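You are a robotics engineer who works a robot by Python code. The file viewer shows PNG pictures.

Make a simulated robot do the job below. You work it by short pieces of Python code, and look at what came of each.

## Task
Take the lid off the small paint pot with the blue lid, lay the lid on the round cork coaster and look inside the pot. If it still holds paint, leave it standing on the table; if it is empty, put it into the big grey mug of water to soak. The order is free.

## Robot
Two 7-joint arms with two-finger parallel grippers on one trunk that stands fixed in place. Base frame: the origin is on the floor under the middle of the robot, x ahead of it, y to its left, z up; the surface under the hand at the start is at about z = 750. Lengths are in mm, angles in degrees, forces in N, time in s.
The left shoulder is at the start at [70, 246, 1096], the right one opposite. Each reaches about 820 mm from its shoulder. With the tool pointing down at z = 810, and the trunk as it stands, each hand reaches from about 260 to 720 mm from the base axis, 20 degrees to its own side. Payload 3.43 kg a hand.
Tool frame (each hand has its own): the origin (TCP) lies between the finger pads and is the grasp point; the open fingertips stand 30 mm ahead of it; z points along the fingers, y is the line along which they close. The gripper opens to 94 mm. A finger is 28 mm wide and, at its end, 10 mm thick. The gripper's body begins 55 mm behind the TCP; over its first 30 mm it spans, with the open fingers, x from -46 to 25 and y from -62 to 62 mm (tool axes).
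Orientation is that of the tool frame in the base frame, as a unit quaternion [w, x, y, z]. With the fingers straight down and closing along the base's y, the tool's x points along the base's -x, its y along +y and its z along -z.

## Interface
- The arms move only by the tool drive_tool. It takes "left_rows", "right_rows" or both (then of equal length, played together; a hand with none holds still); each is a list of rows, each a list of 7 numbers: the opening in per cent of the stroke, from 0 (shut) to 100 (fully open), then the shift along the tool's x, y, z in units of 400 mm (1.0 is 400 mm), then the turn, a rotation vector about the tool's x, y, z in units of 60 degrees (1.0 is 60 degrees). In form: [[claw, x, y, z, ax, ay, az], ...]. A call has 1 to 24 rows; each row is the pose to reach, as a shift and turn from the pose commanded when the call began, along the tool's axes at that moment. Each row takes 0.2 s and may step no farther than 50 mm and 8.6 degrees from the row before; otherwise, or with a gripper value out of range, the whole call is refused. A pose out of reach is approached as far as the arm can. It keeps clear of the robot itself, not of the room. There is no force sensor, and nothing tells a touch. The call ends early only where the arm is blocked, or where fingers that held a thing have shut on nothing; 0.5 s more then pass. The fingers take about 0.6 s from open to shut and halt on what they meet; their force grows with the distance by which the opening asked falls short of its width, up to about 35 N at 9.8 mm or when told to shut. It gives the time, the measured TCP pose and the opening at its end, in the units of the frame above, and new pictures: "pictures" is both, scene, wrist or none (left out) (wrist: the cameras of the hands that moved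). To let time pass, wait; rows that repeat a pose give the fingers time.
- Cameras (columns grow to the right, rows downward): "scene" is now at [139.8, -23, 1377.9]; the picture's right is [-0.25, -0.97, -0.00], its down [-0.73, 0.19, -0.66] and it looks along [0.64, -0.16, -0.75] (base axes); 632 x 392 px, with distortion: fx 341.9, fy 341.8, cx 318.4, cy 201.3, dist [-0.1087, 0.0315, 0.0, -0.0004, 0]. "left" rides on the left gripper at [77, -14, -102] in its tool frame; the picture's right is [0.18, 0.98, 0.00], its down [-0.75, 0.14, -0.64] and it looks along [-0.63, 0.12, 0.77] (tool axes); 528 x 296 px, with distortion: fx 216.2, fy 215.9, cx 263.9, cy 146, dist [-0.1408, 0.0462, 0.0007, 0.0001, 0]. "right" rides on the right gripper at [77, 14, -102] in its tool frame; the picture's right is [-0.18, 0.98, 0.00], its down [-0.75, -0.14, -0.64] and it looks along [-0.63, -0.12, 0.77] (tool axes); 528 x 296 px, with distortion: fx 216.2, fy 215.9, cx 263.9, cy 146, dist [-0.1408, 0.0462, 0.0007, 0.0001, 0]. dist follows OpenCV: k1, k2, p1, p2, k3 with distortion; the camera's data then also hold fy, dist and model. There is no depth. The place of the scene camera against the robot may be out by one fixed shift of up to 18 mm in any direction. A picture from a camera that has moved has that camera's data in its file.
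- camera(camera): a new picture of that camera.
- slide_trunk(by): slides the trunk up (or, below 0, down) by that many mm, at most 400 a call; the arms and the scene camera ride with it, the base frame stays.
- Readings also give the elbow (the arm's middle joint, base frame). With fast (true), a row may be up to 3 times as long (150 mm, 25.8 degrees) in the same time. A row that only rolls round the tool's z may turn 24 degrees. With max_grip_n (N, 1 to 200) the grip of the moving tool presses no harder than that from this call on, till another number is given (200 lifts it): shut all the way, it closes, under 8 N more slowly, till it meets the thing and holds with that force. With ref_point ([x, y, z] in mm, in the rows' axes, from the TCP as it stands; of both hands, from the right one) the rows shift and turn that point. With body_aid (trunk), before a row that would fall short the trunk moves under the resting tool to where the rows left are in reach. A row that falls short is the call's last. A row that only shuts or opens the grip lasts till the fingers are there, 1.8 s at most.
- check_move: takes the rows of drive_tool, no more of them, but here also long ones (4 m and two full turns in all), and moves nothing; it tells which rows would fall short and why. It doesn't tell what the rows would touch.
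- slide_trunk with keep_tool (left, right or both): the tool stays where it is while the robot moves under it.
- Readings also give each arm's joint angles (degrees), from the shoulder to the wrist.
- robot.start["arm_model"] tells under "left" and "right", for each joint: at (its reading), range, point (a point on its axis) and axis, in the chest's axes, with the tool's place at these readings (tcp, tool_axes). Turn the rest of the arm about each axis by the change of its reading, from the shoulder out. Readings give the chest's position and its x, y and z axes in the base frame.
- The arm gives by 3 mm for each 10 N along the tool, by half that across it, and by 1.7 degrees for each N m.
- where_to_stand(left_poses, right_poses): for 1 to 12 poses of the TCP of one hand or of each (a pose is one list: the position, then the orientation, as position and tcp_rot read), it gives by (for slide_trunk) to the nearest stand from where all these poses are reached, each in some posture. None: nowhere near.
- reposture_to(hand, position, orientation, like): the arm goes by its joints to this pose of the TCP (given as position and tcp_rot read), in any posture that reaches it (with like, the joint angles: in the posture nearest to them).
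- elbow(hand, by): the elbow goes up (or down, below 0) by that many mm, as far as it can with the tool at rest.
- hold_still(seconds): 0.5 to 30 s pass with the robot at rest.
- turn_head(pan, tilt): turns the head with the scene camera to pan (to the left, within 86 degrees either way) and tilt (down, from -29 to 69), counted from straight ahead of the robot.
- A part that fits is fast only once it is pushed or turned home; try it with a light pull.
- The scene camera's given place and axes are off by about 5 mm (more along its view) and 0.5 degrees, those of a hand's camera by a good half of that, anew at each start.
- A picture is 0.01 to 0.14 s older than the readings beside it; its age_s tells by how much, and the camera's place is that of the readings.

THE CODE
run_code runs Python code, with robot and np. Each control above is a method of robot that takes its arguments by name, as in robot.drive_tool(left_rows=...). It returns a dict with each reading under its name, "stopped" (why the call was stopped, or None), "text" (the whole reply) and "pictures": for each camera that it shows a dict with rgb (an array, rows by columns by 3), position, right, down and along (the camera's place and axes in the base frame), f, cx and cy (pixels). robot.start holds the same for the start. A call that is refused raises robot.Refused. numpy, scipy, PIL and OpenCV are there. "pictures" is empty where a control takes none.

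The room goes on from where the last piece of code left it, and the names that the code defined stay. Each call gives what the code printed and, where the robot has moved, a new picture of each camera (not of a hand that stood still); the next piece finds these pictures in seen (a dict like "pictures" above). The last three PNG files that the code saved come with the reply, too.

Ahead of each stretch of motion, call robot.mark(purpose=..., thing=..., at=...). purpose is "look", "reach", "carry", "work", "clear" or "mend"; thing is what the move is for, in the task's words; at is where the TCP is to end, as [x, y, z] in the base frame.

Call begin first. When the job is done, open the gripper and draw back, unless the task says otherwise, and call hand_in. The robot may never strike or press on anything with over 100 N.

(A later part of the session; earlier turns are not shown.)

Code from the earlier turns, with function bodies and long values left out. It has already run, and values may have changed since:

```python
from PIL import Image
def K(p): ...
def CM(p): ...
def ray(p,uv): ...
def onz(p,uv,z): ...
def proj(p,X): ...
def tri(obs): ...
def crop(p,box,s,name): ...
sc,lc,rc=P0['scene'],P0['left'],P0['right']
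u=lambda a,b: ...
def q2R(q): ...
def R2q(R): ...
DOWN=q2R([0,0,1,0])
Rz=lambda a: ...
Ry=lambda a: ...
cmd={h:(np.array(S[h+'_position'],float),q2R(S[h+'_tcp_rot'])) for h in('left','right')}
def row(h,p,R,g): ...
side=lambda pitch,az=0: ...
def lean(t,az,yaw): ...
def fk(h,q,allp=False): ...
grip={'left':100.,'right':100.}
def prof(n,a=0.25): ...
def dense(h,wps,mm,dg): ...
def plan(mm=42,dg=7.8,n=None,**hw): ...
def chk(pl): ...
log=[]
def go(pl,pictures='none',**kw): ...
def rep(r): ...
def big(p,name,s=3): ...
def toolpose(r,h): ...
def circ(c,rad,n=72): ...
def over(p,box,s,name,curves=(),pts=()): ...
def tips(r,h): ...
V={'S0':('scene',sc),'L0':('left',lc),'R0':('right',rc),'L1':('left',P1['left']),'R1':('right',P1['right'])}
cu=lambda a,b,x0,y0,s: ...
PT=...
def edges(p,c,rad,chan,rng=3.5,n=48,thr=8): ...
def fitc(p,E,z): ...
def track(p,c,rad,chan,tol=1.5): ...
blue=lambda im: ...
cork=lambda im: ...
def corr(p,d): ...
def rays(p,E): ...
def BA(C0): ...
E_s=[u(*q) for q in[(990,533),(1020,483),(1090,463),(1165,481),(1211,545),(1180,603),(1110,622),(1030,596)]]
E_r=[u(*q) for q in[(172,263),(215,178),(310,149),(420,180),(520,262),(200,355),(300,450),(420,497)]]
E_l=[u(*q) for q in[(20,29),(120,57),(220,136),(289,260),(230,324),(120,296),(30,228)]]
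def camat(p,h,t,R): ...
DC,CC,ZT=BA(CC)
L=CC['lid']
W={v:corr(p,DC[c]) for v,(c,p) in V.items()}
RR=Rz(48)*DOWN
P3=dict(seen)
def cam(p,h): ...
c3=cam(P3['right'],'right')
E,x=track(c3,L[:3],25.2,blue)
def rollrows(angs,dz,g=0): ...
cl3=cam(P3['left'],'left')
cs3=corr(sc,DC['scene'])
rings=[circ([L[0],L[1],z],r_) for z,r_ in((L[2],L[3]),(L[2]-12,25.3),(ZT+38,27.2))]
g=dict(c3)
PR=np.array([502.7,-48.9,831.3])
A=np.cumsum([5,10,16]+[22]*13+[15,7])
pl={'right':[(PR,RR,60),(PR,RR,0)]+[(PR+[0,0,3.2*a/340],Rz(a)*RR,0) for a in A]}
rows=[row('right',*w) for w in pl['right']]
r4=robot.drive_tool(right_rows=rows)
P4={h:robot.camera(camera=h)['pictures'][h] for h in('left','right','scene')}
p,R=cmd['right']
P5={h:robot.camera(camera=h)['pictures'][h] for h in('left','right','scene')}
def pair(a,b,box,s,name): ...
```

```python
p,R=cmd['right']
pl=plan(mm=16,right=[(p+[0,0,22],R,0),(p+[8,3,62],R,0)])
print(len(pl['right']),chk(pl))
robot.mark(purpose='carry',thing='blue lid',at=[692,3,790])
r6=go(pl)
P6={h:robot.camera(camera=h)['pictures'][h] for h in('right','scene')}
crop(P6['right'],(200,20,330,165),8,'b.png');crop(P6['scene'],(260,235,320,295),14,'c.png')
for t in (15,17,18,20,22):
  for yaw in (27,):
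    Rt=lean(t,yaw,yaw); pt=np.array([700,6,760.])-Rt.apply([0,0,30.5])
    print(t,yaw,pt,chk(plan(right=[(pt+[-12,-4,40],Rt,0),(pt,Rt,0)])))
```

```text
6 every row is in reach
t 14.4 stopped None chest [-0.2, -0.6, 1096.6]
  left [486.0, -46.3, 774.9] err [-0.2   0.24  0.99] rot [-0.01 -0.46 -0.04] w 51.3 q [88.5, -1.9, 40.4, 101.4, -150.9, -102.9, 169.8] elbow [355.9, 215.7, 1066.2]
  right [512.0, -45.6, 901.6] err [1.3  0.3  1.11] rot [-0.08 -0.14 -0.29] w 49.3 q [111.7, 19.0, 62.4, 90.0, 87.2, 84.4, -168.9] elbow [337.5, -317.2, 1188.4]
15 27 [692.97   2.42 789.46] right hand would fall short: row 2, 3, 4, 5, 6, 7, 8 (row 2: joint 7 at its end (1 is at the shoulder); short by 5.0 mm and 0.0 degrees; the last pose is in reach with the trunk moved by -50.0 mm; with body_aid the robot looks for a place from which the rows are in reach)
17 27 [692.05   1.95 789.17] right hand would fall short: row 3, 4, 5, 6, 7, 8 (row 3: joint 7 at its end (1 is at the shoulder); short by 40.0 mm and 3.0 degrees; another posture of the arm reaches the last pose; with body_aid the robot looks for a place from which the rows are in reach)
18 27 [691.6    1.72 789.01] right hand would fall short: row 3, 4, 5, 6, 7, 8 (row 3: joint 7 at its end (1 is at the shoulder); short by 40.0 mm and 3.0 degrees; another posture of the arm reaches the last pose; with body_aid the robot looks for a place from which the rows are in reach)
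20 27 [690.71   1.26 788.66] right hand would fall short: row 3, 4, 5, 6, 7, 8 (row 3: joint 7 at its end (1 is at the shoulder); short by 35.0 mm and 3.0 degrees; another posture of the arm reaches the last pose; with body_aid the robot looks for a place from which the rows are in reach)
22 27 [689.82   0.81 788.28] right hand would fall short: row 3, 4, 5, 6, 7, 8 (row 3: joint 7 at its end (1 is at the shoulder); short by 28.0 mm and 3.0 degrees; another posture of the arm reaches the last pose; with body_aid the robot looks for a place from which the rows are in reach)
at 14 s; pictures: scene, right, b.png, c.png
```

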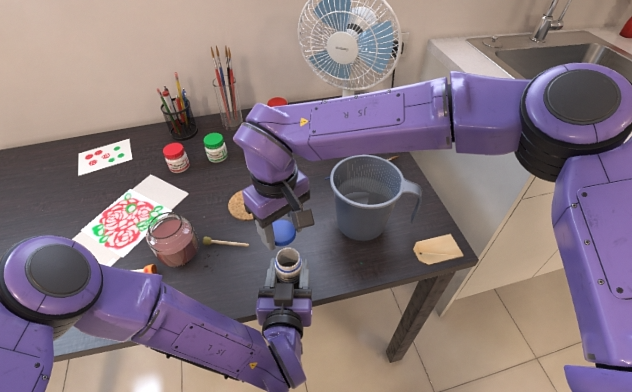

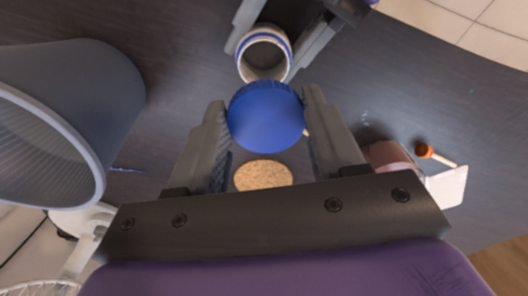

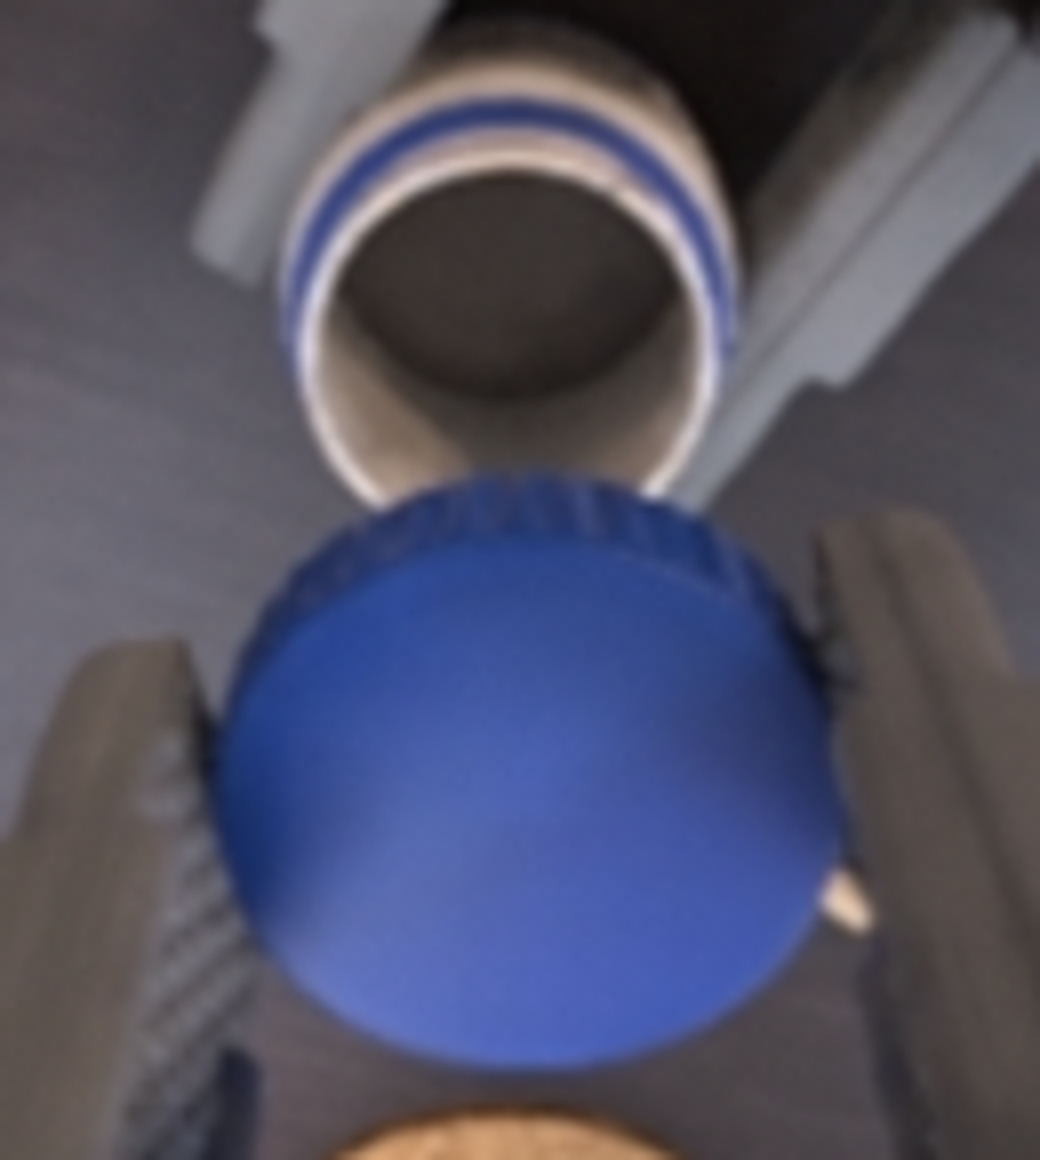

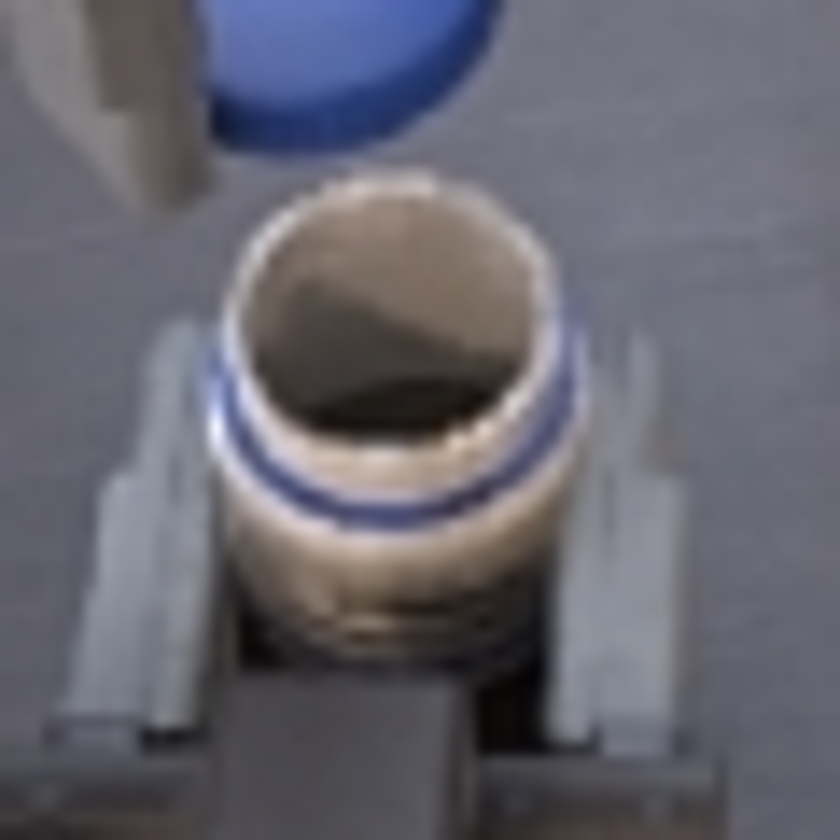

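```python
c6=cam(P6['right'],'right'); cs6=corr(sc,DC['scene']); cs6['rgb']=P6['scene']['rgb']
ims=[robot.camera(camera='right')['pictures']['right']['rgb'].astype(float) for _ in range(3)]
avg=np.mean(ims,0); print('floor rgb',avg[48:64,254:274].mean((0,1)),'wall rgb',avg[72:77,260:272].mean((0,1)))
E=[cu(a,b,200,20,8) for a,b in[(510,158),(400,193),(325,280),(308,360),(335,455),(620,190),(695,280),(712,360),(685,455)]]
E2=[cu(a,b,260,235,14) for a,b in[(390,183),(280,222),(233,320),(280,415),(390,447),(500,405),(548,310),(505,222)]]
for z in(808,811,814): print(z,fitc(c6,E,z)[0],fitc(cs6,E2,z)[0])
xr=fitc(c6,E,811)[0]
rg=[circ([xr[0],xr[1],811],xr[2]),circ([xr[0]-1,xr[1],752.5],25)]
g=dict(c6); g['rgb']=(255*np.clip(avg/170.,0,1)**.7).astype(np.uint8)
over(g,(225,15,305,95),12,'a.png',rg); over(cs6,(265,240,315,290),16,'b.png',rg)
for t in (15,16,17,18,20):
  for yaw in (10,-5,-20,-68):
    Rt=lean(t,22,yaw); pt=np.array([700,6,760.])-Rt.apply([0,0,30.5])
    print(t,yaw,chk(plan(right=[(pt+[-20,-7,40],Rt,0),(pt,Rt,0)]))[:150])
```

```text
floor rgb [53.88 47.43 45.4 ] wall rgb [61.64 55.47 52.57]
808 [502.44 -49.43  22.3 ] [503.04 -49.68  21.53]
811 [501.44 -49.72  21.94] [501.14 -49.52  21.41]
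814 [500.44 -50.02  21.59] [499.23 -49.35  21.3 ]
15 10 right hand would fall short: row 7, 8 (row 7: joint 7 at its end (1 is at the shoulder); short by 16.0 mm and 0.0 degrees; the last pose is in reach w
15 -5 right hand would fall short: row 8 (row 8: the arm is stretched; short by 10.0 mm and 0.0 degrees; the last pose is in reach with the trunk moved by -
15 -20 right hand would fall short: row 10 (row 10: the arm is stretched; short by 9.0 mm and 0.0 degrees; the last pose is in reach with the trunk moved by 
15 -68 right hand would fall short: row 17, 18 (row 17: the arm is stretched; short by 6.0 mm and 0.0 degrees; the last pose is in reach with the trunk moved
16 10 right hand would fall short: row 7, 8 (row 7: joint 7 at its end (1 is at the shoulder); short by 8.0 mm and 0.0 degrees; the last pose is in reach wi
16 -5 right hand would fall short: row 8 (row 8: joint 7 at its end (1 is at the shoulder); short by 5.0 mm and 0.0 degrees; the last pose is in reach with 
16 -20 right hand would fall short: row 10 (row 10: the arm is stretched; short by 4.0 mm and 0.0 degrees; the last pose is in reach with the trunk moved by 
16 -68 right hand would fall short: row 18 (row 18: the arm is stretched; short by 5.0 mm and 0.0 degrees; the last pose is in reach with the trunk moved by 
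17 10 right hand would fall short: row 8 (row 8: joint 7 at its end (1 is at the shoulder); short by 10.0 mm and 0.0 degrees; another posture of the arm rea
17 -5 every row is in reach
17 -20 every row is in reach
17 -68 every row is in reach
18 10 every row is in reach
18 -5 every row is in reach
18 -20 every row is in reach
18 -68 every row is in reach
20 10 every row is in reach
20 -5 every row is in reach
20 -20 every row is in reach
20 -68 every row is in reach
at 14 s; pictures: scene, a.png, b.png
```

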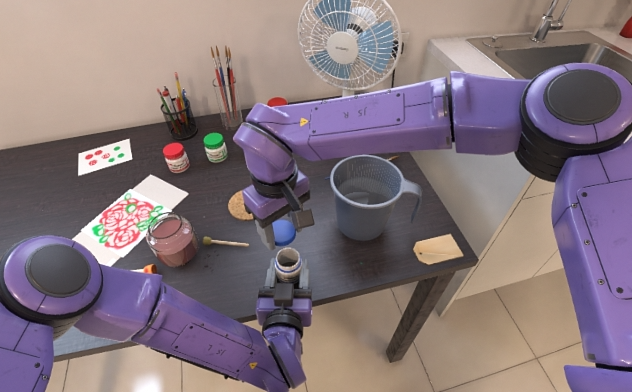

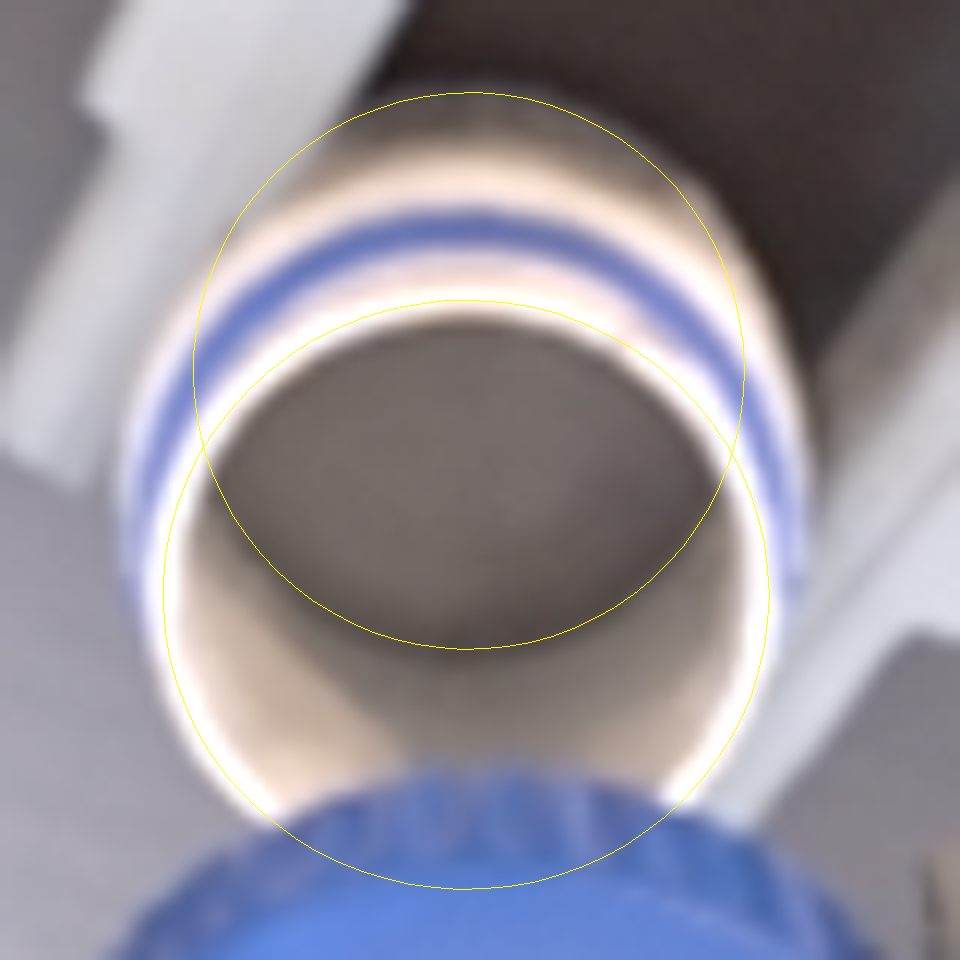

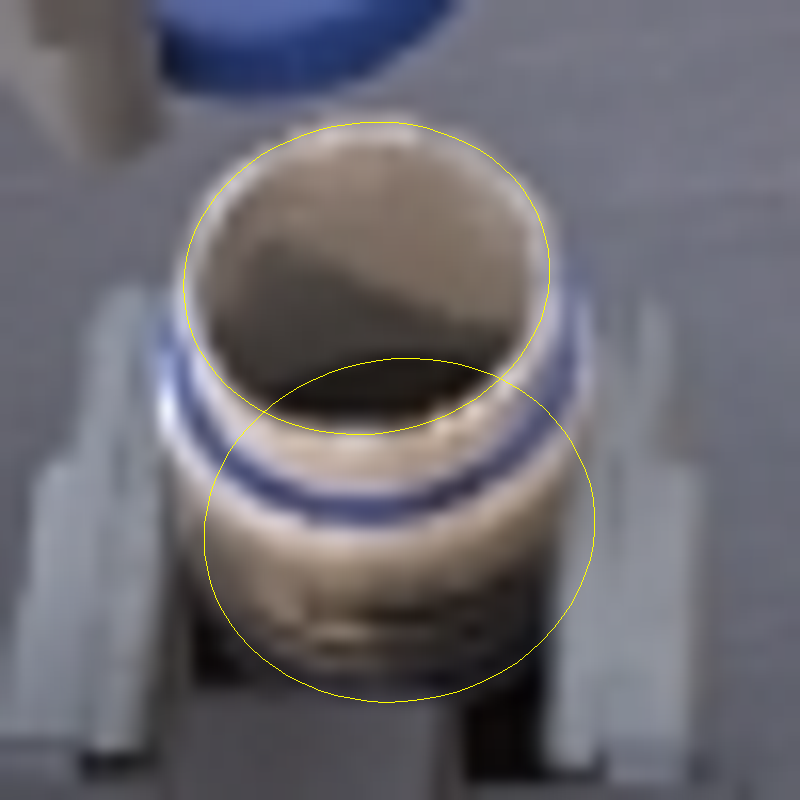

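```python
Rt=lean(19,5,3); pt=np.array([700,6,760.])-Rt.apply([0,0,30.5]); print(pt)
pl=plan(mm=34,right=[(pt+[-70,-18,72],lean(14,5,8),0),(pt+[-6,-1,20],Rt,0)])
pl['right'].pop()
pl['right']+=[(pt+[-3,0,13],Rt,0),(pt+[0,0,6],Rt,0),(pt+[0,0,2],Rt,0),(pt,Rt,0)]
print(np.array([w[0] for w in pl['right']]))
c=chk(pl);print(c)
if c.startswith('every'):
    robot.mark(purpose='carry',thing='blue lid onto the round cork coaster',at=pt.tolist())
    r7=go(pl,max_grip_n=8)
    P7={h:robot.camera(camera=h)['pictures'][h] for h in('right','scene')}
    crop(P7['right'],(170,30,360,195),6,'b.png');crop(P7['scene'],(210,160,290,235),12,'c.png')
```

```text
[690.11   5.13 788.84]
[[517.08 -43.87 899.39]
 [536.06 -37.9  895.15]
 [563.61 -29.41 886.5 ]
 [590.82 -21.27 875.32]
 [617.35 -13.64 862.29]
 [642.52  -6.68 846.55]
 [665.14  -0.67 827.64]
 [679.47   2.98 813.65]
 [687.11   5.13 801.84]
 [690.11   5.13 794.84]
 [690.11   5.13 790.84]
 [690.11   5.13 788.84]]
every row is in reach
t 17.0 stopped None chest [-0.3, -0.5, 1096.6]
  left [486.0, -46.1, 774.9] err [-0.2   0.44  0.99] rot [-0.01 -0.46 -0.04] w 51.3 q [88.5, -1.9, 40.4, 101.3, -150.9, -102.8, 169.8] elbow [355.9, 215.7, 1066.2]
  right [688.7, 6.3, 790.4] err [-1.41  1.17  1.56] rot [ 0.12 -0.02 -0.08] w 50.1 q [83.8, -11.5, 62.9, 25.0, 81.8, 67.3, -161.9] elbow [344.3, -163.6, 1051.8]
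at 17 s; pictures: scene, right, b.png, c.png
```

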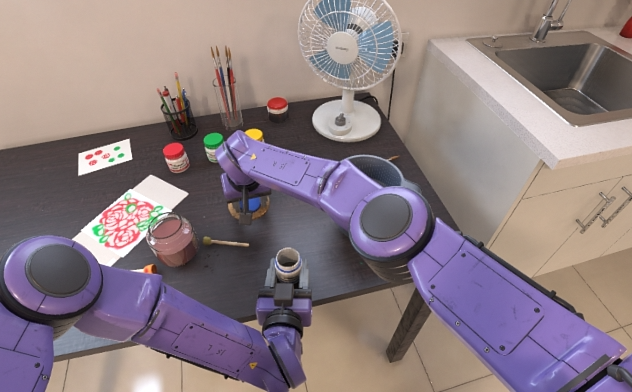

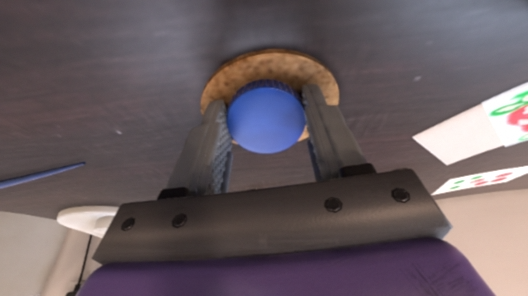

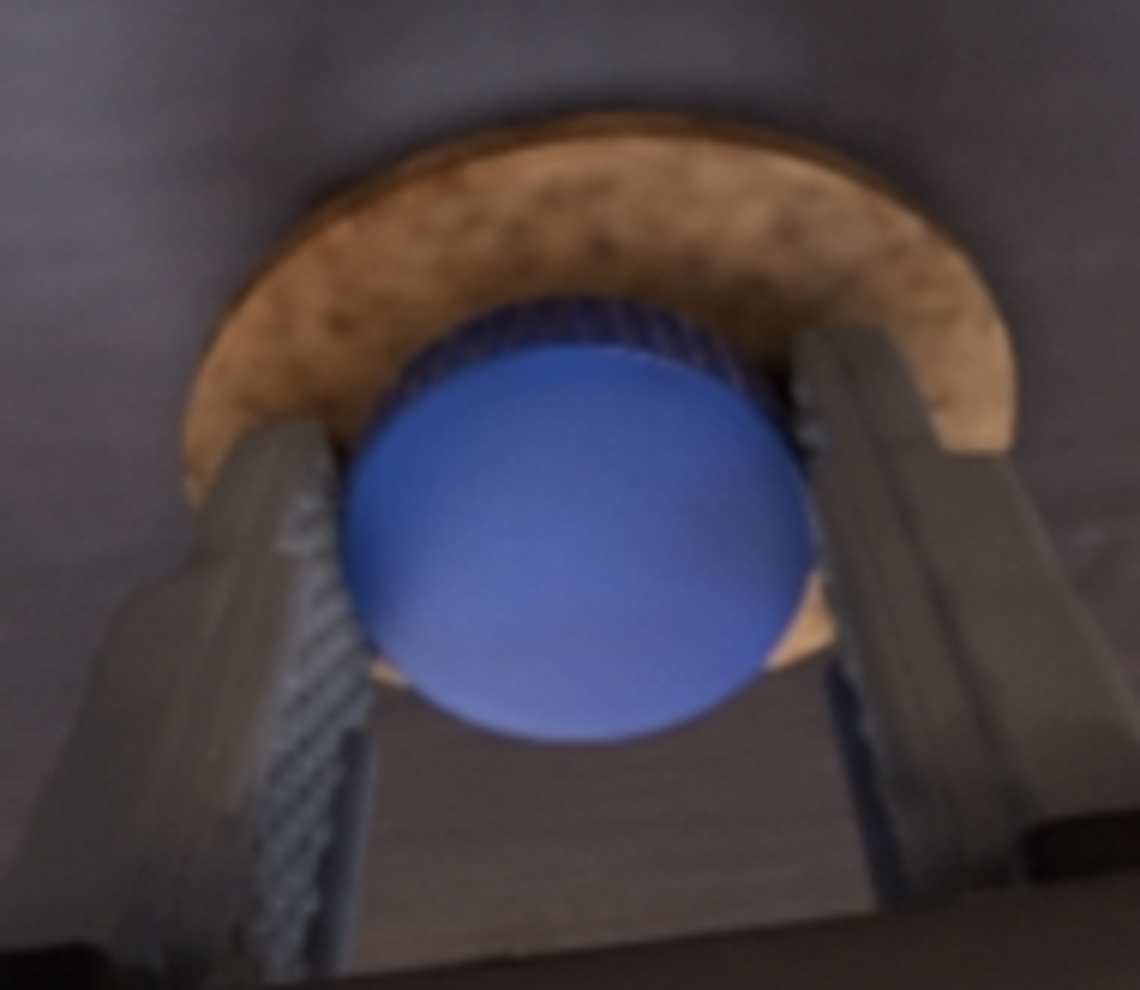

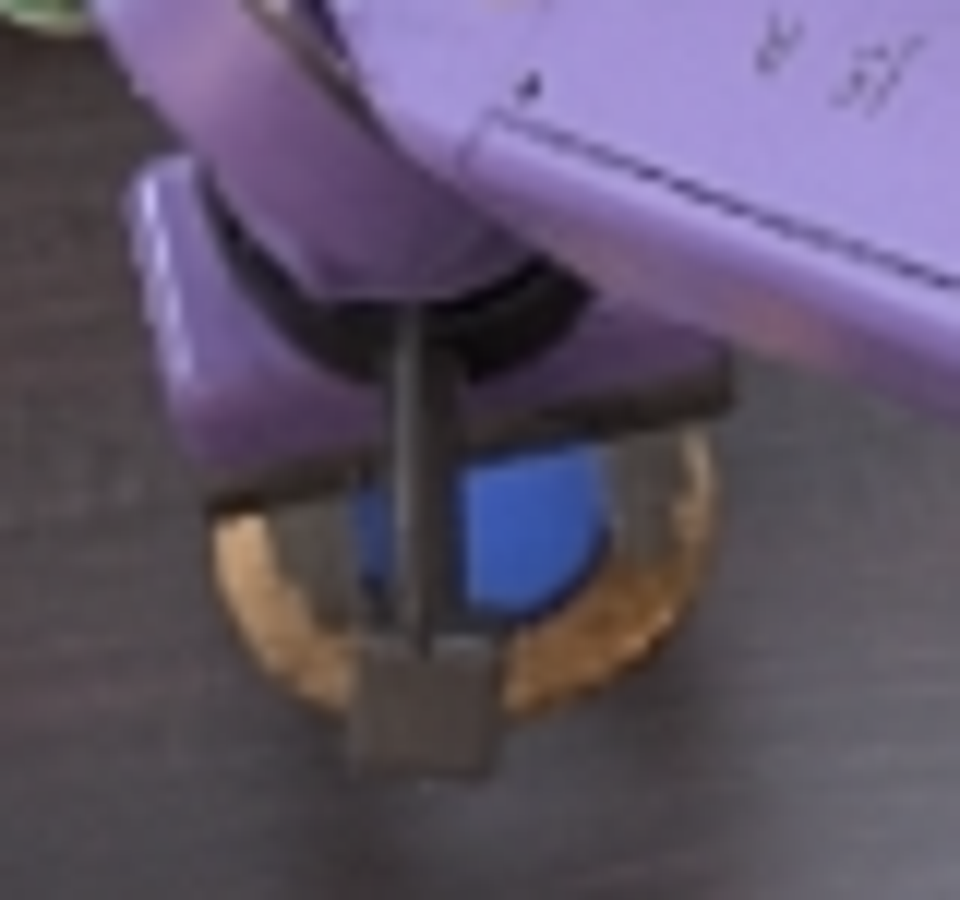

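```python
p,R=cmd['right']; pl_,Rl=cmd['left']
zl=Rl.apply([0,0,1])
pl={'right':[(p,R,58),(p,R,67),(p+[-2,0,7],R,67),(p+[-8,-1,22],R,67),(p+[-24,-5,44],lean(18,5,2),67),(p+[-44,-11,62],lean(16,5,0),67)],
    'left':[(pl_,Rl,60),(pl_,Rl,76),(pl_-6*zl+[0,0,1],Rl,84),(pl_-28*zl+[0,0,3],Rl,88),(pl_-60*zl+[0,0,6],Rl,88),(pl_-82*zl+[0,8,8],Rl,88)]}
c=chk(pl);print(c)
if c.startswith('every'):
    robot.mark(purpose='clear',thing='blue lid and small paint pot',at=pl['right'][-1][0].tolist())
    r8=go(pl)
    P8={h:robot.camera(camera=h)['pictures'][h] for h in('right','scene','left')}
    big(P8['right'],'b.png');crop(P8['scene'],(260,235,320,295),14,'c.png')
W={v:corr(p,DC[c]) for v,(c,p) in V.items()}
for z in(886,890,894): print(z,fitc(W['S0'],E_s,z)[0],fitc(W['R1'],E_r,z)[0],fitc(W['L0'],E_l,z)[0])
Ew=[u(*q) for q in[(330,178),(303,215),(305,270),(345,340),(410,385),(480,403)]]
Ew2=[u(*q) for q in[(1015,565),(1045,540),(1090,531),(1135,543),(1170,580)]]
for z in(800,810,820,830,840): print(z,[np.linalg.norm(onz(W['R1'],e,z)[:2]-[592.5,-232.5]).round(1).item() for e in Ew],[np.linalg.norm(onz(W['S0'],e,z)[:2]-[592.5,-232.5]).round(1).item() for e in Ew2])
over(W['R1'],(20,10,220,180),6,'a.png',[circ([592.5,-232.5,z],r_) for z,r_ in((890,74),(890,67),(820,58),(750,50))])
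```

```text
every row is in reach
t 19.3 stopped None chest [0.2, -0.4, 1096.1]
  left [410.4, -17.7, 797.5] err [ 1.67  0.08 -1.46] rot [ 0.14 -0.06  0.03] w 82.2 q [85.3, 6.0, 43.6, 118.3, -147.9, -121.6, 172.4] elbow [357.1, 255.2, 1050.1]
  right [646.6, -4.1, 851.9] err [0.49 1.77 1.06] rot [ 0.28 -0.39  0.38] w 63.0 q [98.2, 2.9, 62.5, 57.2, 79.9, 71.6, -146.2] elbow [359.7, -233.8, 1124.4]
886 [ 596.03 -235.95   74.84] [ 596.12 -235.46   75.12] [ 595.09 -235.36   74.64]
890 [ 592.31 -234.17   74.23] [ 592.53 -233.67   73.58] [ 593.07 -231.38   73.72]
894 [ 588.6  -232.38   73.61] [ 588.93 -231.87   72.05] [ 591.05 -227.4    72.81]
800 [71.1, 83.5, 92.6, 99.5, 97.6, 91.6] [77.4, 89.9, 97.2, 95.0, 80.7]
810 [66.9, 76.9, 83.9, 89.3, 87.5, 82.9] [70.9, 80.8, 86.9, 85.1, 73.6]
820 [63.5, 70.8, 75.5, 79.2, 77.3, 74.4] [65.3, 71.9, 76.6, 75.3, 67.1]
830 [60.9, 65.2, 67.4, 69.0, 67.3, 66.2] [60.6, 63.3, 66.2, 65.7, 61.4]
840 [59.2, 60.5, 59.7, 59.0, 57.2, 58.4] [57.2, 55.3, 55.9, 56.3, 56.8]
at 19 s; pictures: scene, right, left, b.png, c.png, a.png
```

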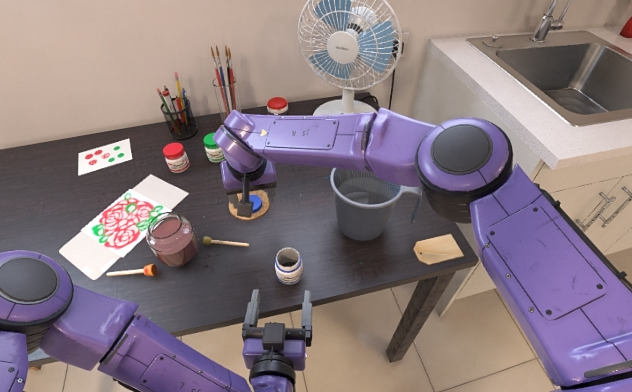

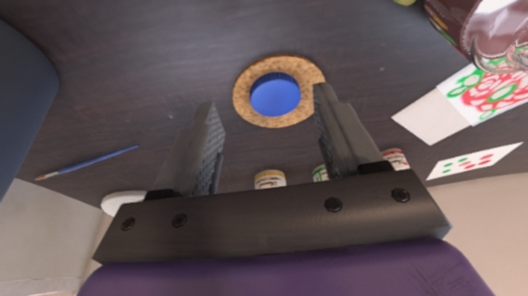

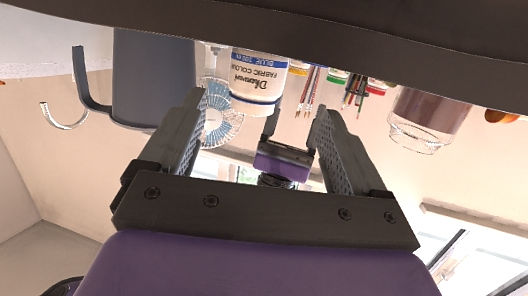

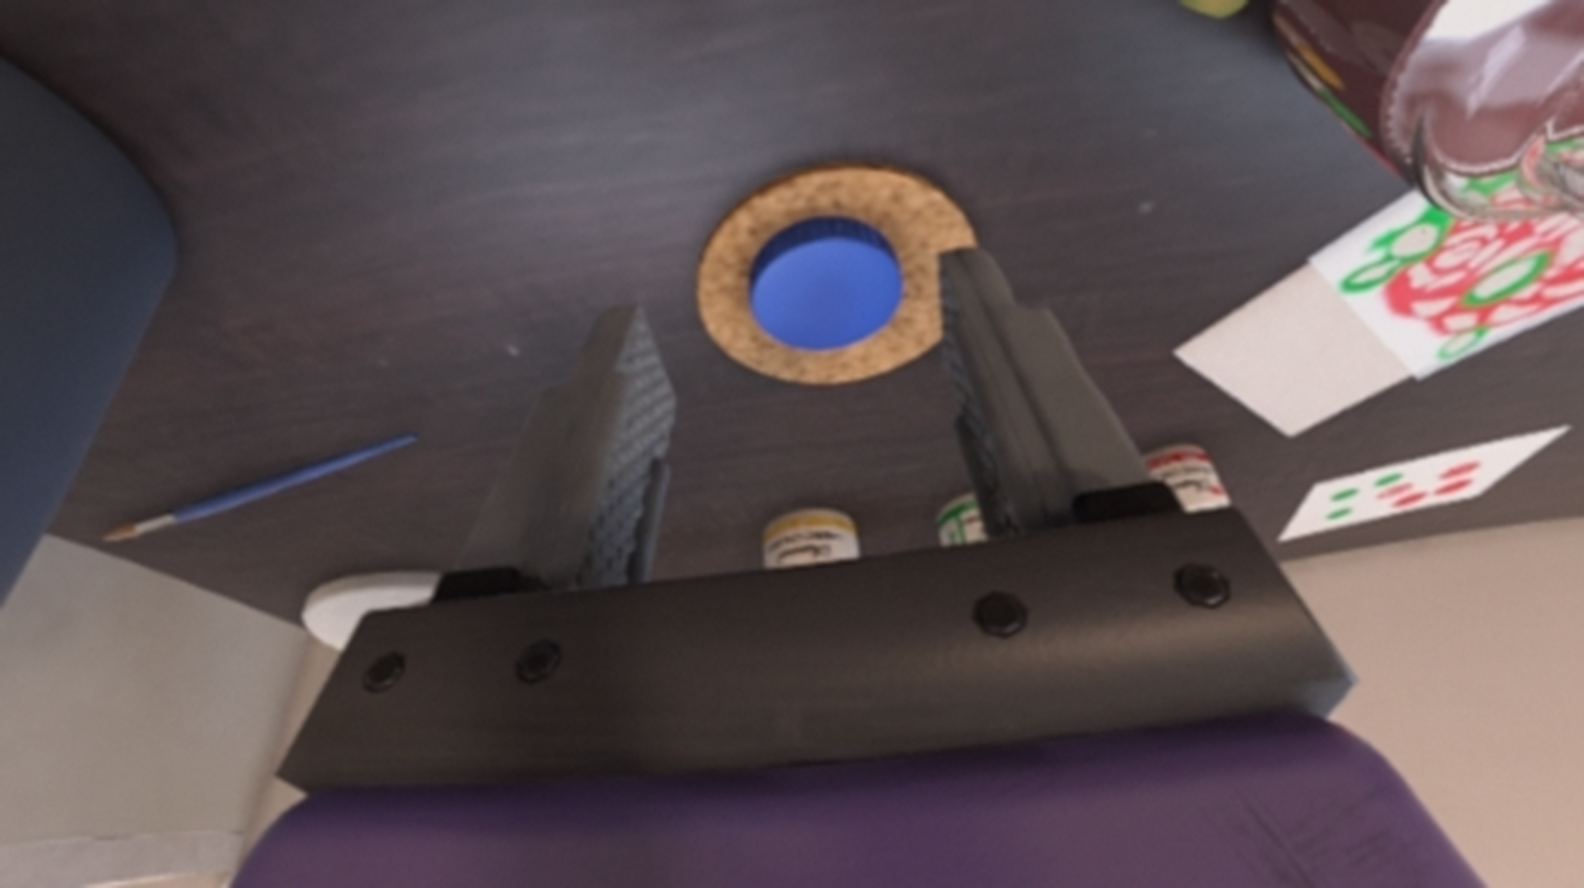

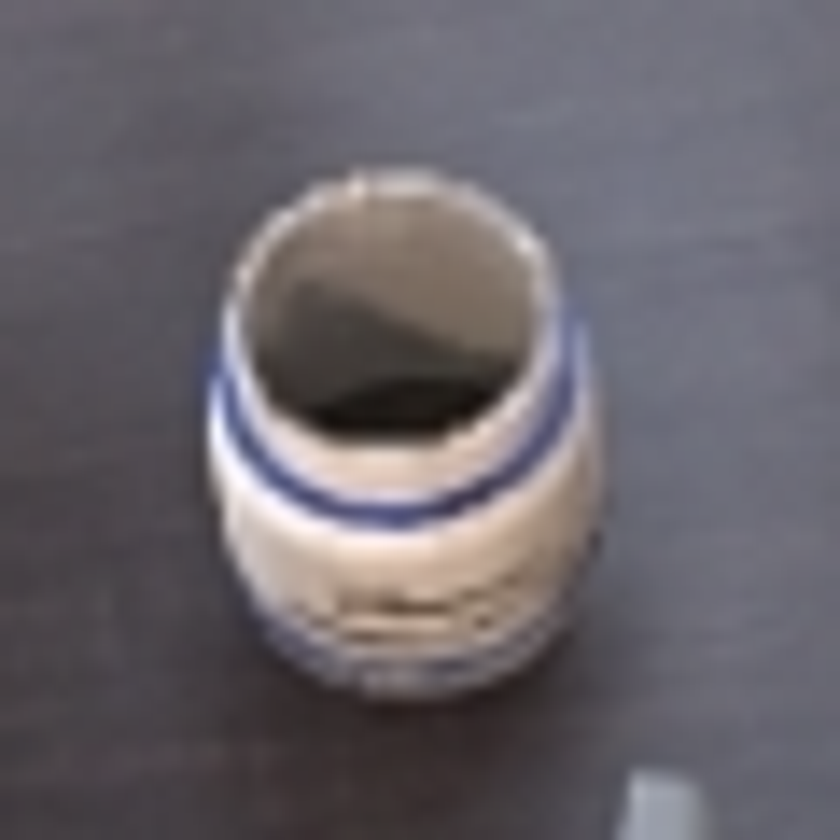

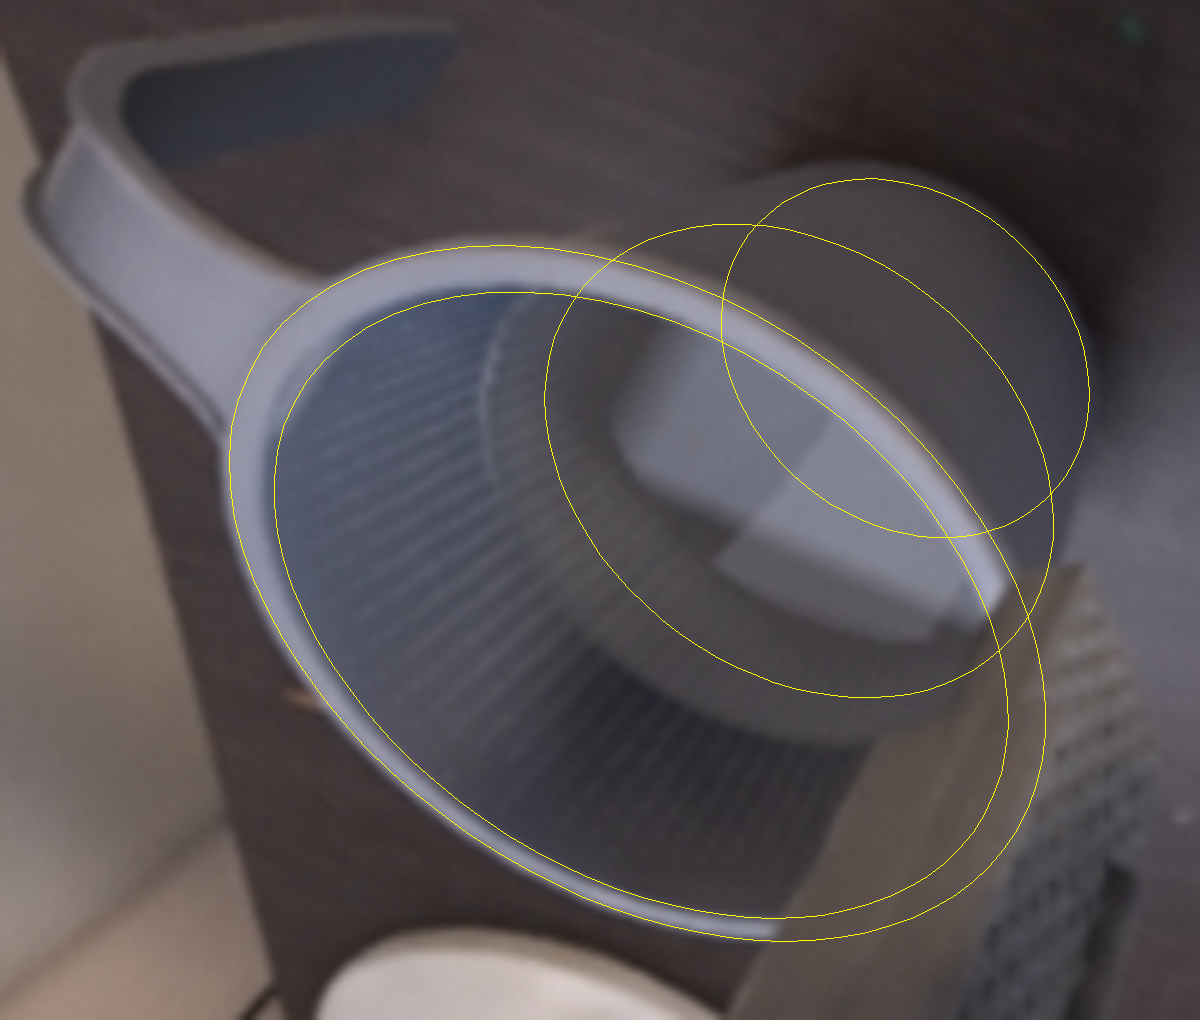

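```python
PG=np.array([501.3,-49.7,830.5]); RG=Rz(-10)*DOWN
pl=plan(mm=28,right=[(PG+[65,20,52],lean(5,5,-6),68),(PG+[4,1,32],RG,68),(PG+[0,0,15],RG,68),(PG,RG,64)])
pl['right'].append((PG,RG,0))
print(np.array([w[0] for w in pl['right']]))
c=chk(pl);print(c)
if c.startswith('every'):
    robot.mark(purpose='reach',thing='empty small paint pot',at=PG.tolist())
    r9=go(pl,max_grip_n=15)
    P9={h:robot.camera(camera=h)['pictures'][h] for h in('right','scene','left')}
    crop(P9['right'],(170,30,360,195),6,'b.png');crop(P9['left'],(170,30,360,195),6,'c.png')
```

```text
[[642.21  -7.   853.96]
 [630.03 -10.57 862.6 ]
 [609.28 -16.72 873.61]
 [585.77 -23.79 880.71]
 [561.39 -31.21 882.35]
 [537.28 -38.8  878.5 ]
 [514.31 -46.04 870.01]
 [501.77 -49.58 850.95]
 [501.3  -49.7  835.62]
 [501.3  -49.7  830.5 ]
 [501.3  -49.7  830.5 ]]
every row is in reach
t 23.0 stopped None chest [-0.2, -0.5, 1096.1]
  left [410.4, -17.8, 797.5] err [ 1.67 -0.02 -1.46] rot [ 0.01 -0.3  -0.04] w 82.2 q [85.2, 6.0, 43.6, 118.2, -147.9, -121.7, 172.4] elbow [357.1, 255.2, 1050.1]
  right [501.1, -48.8, 830.7] err [-0.2  0.9  0.2] rot [ 0.21 -0.25  0.02] w 43.5 q [103.9, 19.7, 61.0, 91.5, 81.7, 77.7, -126.5] elbow [346.1, -323.5, 1150.1]
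at 23 s; pictures: scene, right, b.png, c.png
```

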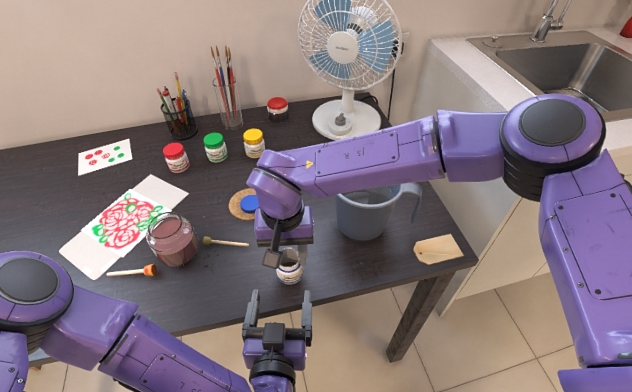

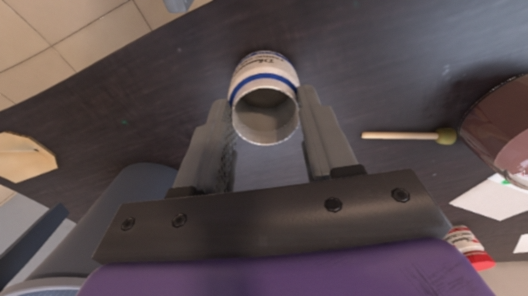

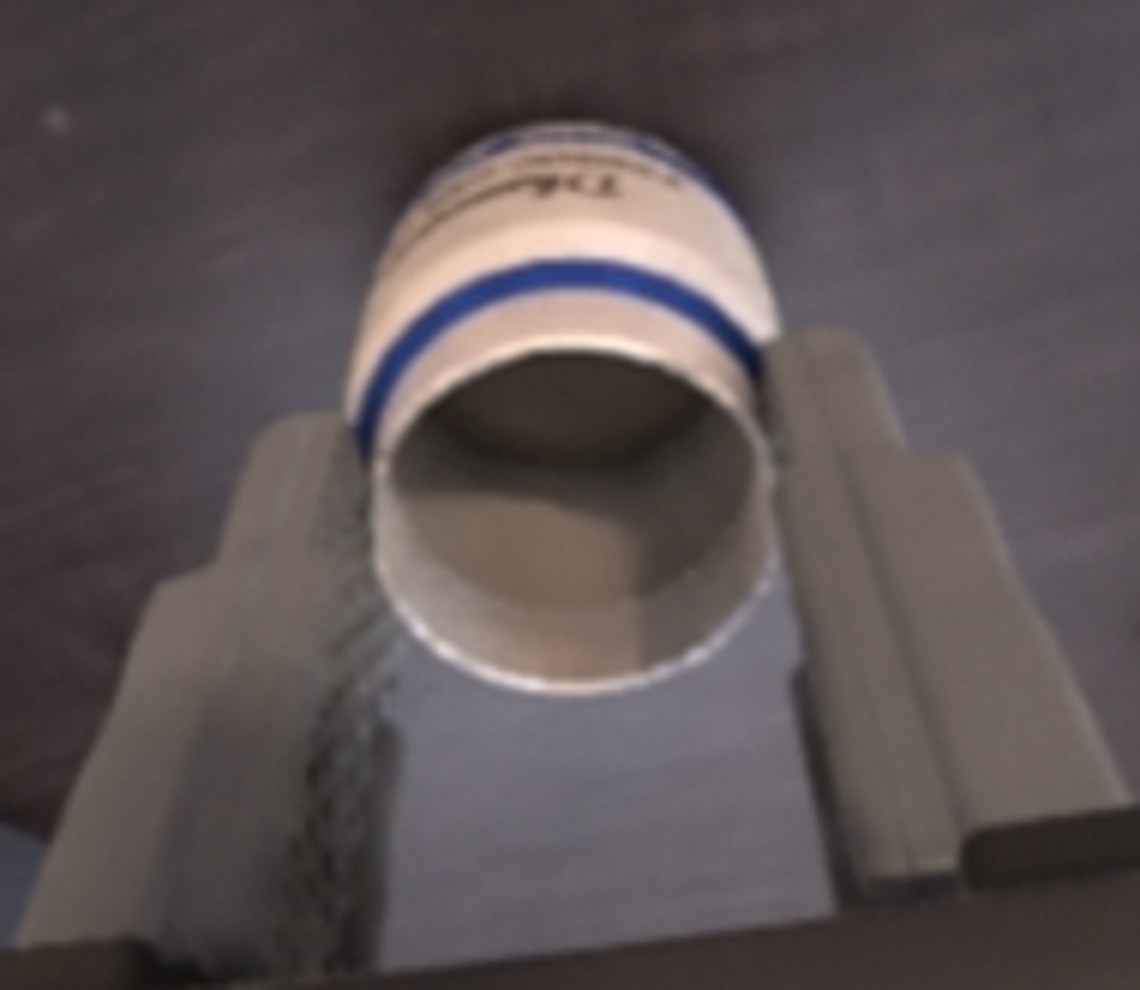

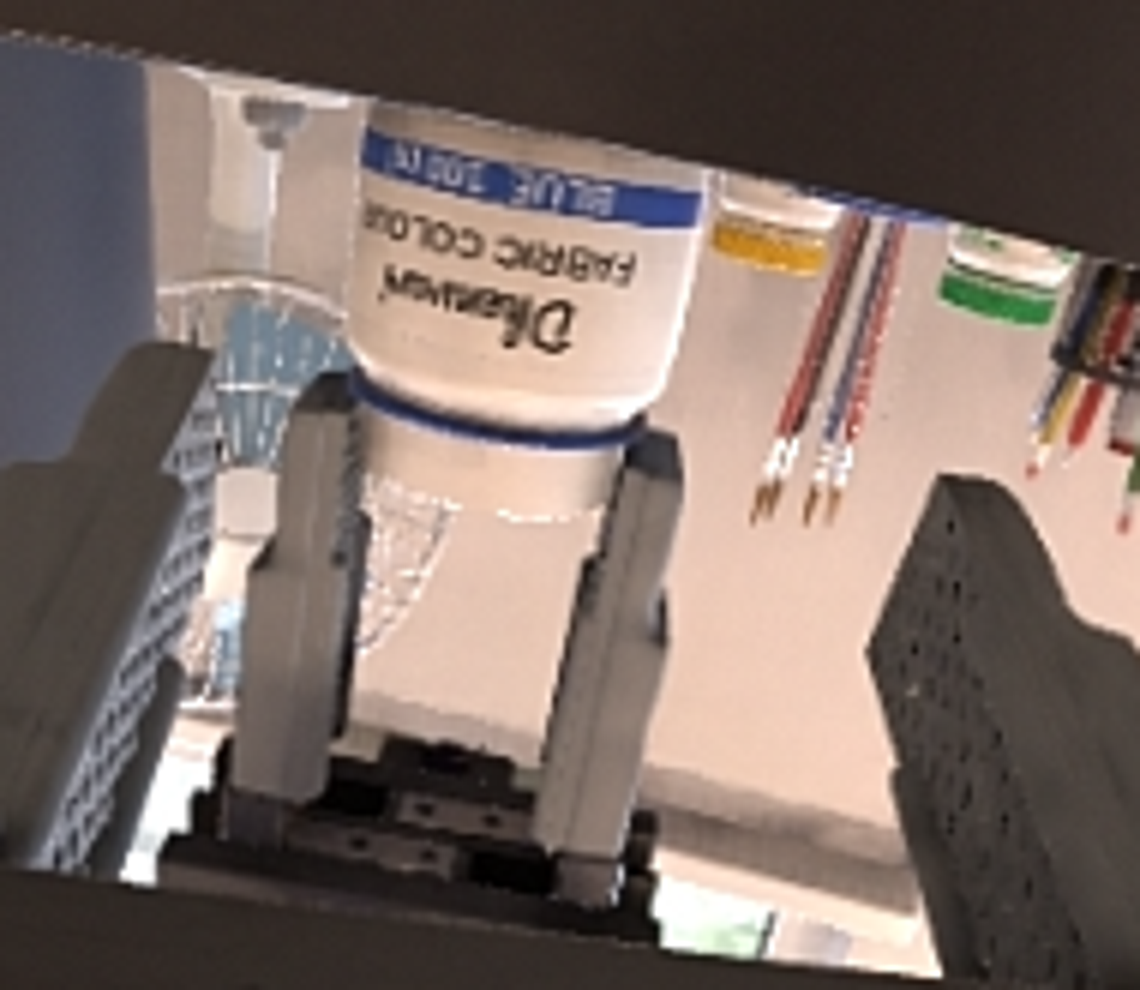

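```python
MG=np.array([592.5,-233.8]); RM=Rz(-15)*DOWN
pl=plan(mm=36,right=[(PG+[2,-3,50],RG,0),([522,-92,975],Rz(-12)*DOWN,0),([560,-168,1008],Rz(-14)*DOWN,0),([*MG,988],RM,0)])
print(np.array([[*w[0],np.linalg.norm(w[0][:2]-MG)-74-28,w[0][2]-80.5-890] for w in pl['right']]))
pl2={'right':pl['right']+[([*MG,z],RM,0) for z in(950,910,870,838)]}
c=chk(pl2);print(c,'fan base',onz(W['S0'],(346,120),760))
if c.startswith('every'):
    robot.mark(purpose='carry',thing='empty paint pot into the big grey mug of water',at=[*MG.tolist(),840])
    r10=go(pl)
    P10={h:robot.camera(camera=h)['pictures'][h] for h in('right','scene')}
    over(cam(P10['right'],'right'),(130,0,400,200),5,'a.png',[circ([*MG,z],r_) for z,r_ in((890,74),(890,67),(837,60),(753,49))])
```

```text
[[ 501.33  -49.74  835.64  103.4  -134.86]
 [ 501.72  -50.3   851.03  102.73 -119.47]
 [ 503.05  -52.32  876.6   100.33  -93.9 ]
 [ 506.16  -58.27  908.92   93.61  -61.58]
 [ 511.42  -69.53  939.87   81.19  -30.63]
 [ 519.03  -85.79  967.93   63.24   -2.57]
 [ 530.58 -109.36  988.26   36.99   17.76]
 [ 544.29 -136.66 1001.61    6.44   31.11]
 [ 558.94 -165.87 1007.96  -26.23   37.46]
 [ 573.52 -195.27 1004.66  -59.05   34.16]
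 [ 584.34 -217.21  996.95  -83.52   26.45]
 [ 590.51 -229.74  990.44  -97.48   19.94]
 [ 592.5  -233.8   988.   -102.     17.5 ]]
every row is in reach fan base [ 966.78 -316.47  760.  ]
t 26.1 stopped None chest [-0.1, -0.6, 1096.1]
  left [410.5, -17.8, 797.5] err [ 1.77 -0.02 -1.46] rot [ 0.11 -0.15 -0.12] w 82.2 q [85.2, 6.0, 43.6, 118.2, -147.9, -121.7, 172.4] elbow [357.1, 255.2, 1050.1]
  right [593.0, -233.2, 987.9] err [ 0.5  0.6 -0.1] rot [ 0.23 -0.03  0.3 ] w 43.5 q [120.0, 34.5, 56.7, 75.8, 87.3, 99.0, -163.6] elbow [299.7, -389.7, 1207.8]
at 26 s; pictures: scene, right, a.png
```

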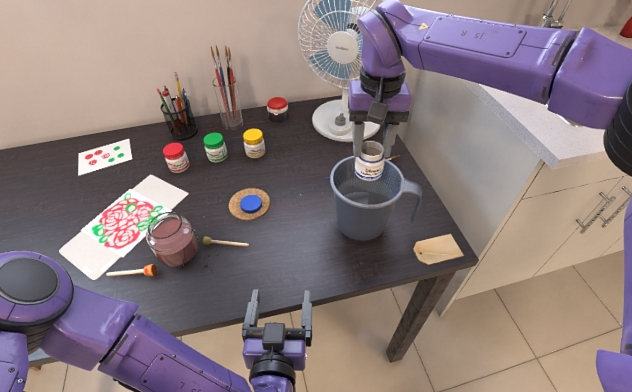

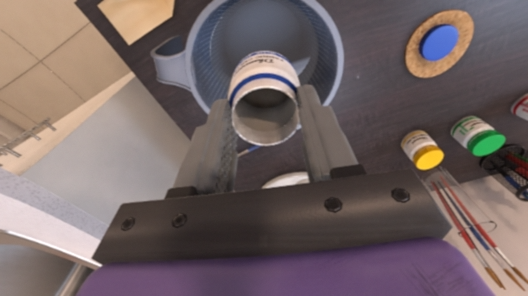

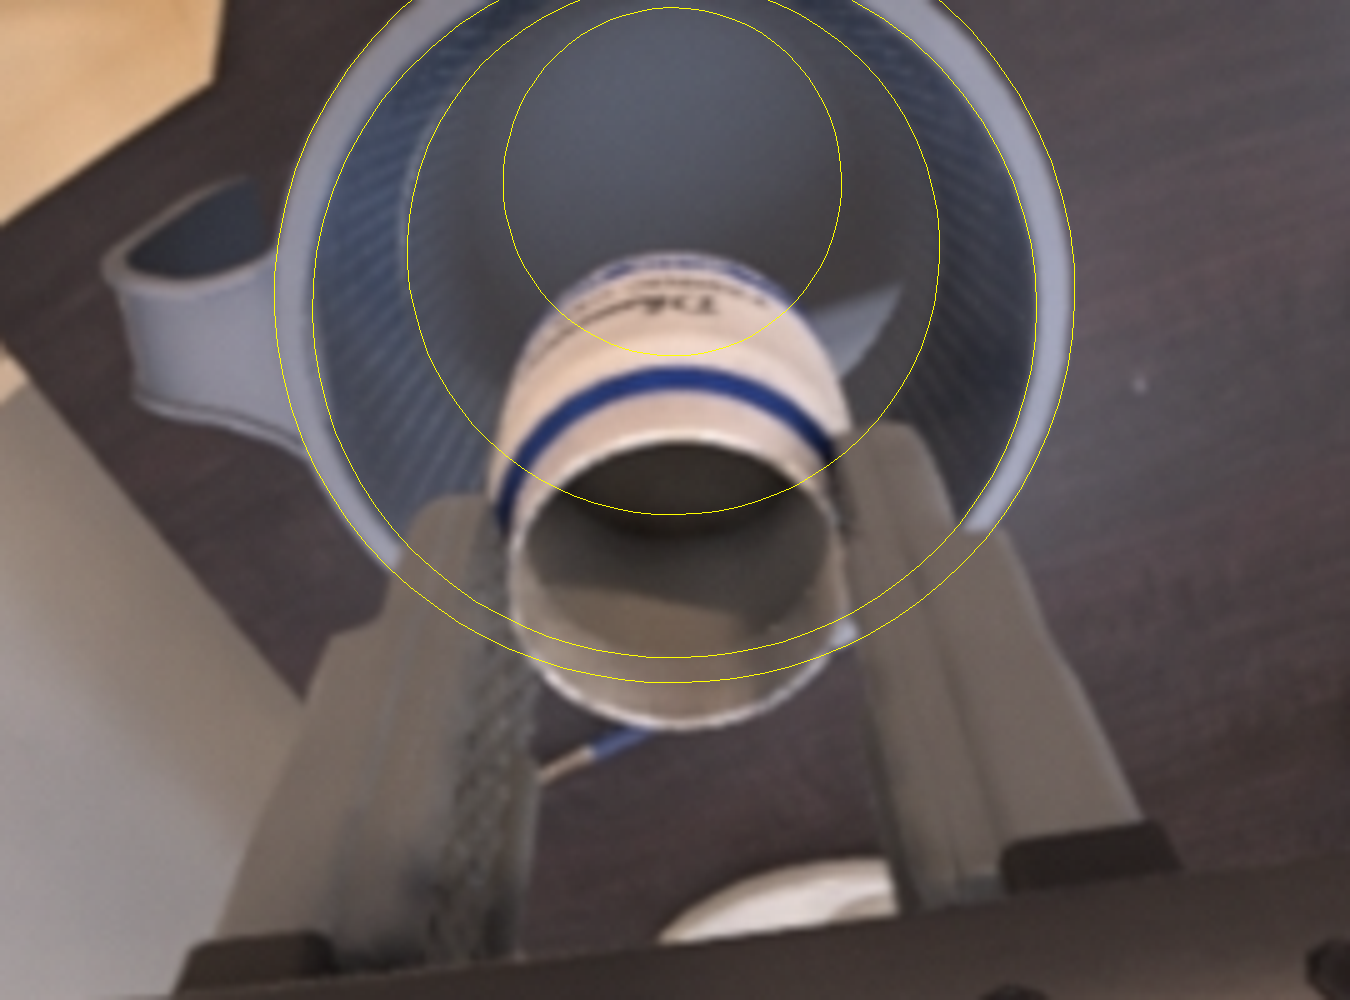

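```python
pl={'right':[([*MG,z],RM,0) for z in(979,960,938,918,900,884,870,858,849,843,840)]}
robot.mark(purpose='carry',thing='empty paint pot into the big grey mug of water',at=[*MG.tolist(),840])
r11=go(pl)
P11={h:robot.camera(camera=h)['pictures'][h] for h in('right','scene','left')}
big(P11['right'],'a.png');crop(P11['scene'],(310,110,440,250),7,'b.png');crop(P11['left'],(50,20,240,200),5,'c.png')
```

```text
t 28.7 stopped None chest [-0.1, -0.6, 1096.1]
  left [410.4, -17.9, 797.5] err [ 1.67 -0.12 -1.46] rot [ 0.11 -0.15 -0.12] w 82.2 q [85.2, 6.0, 43.6, 118.2, -147.9, -121.7, 172.4] elbow [357.1, 255.2, 1050.1]
  right [592.7, -235.3, 839.7] err [ 0.2 -1.5 -0.3] rot [ 0.23 -0.03  0.3 ] w 44.1 q [104.4, 35.0, 56.2, 76.9, 85.2, 81.2, -153.8] elbow [317.1, -395.8, 1143.7]
at 29 s; pictures: scene, right, a.png, b.png, c.png
```

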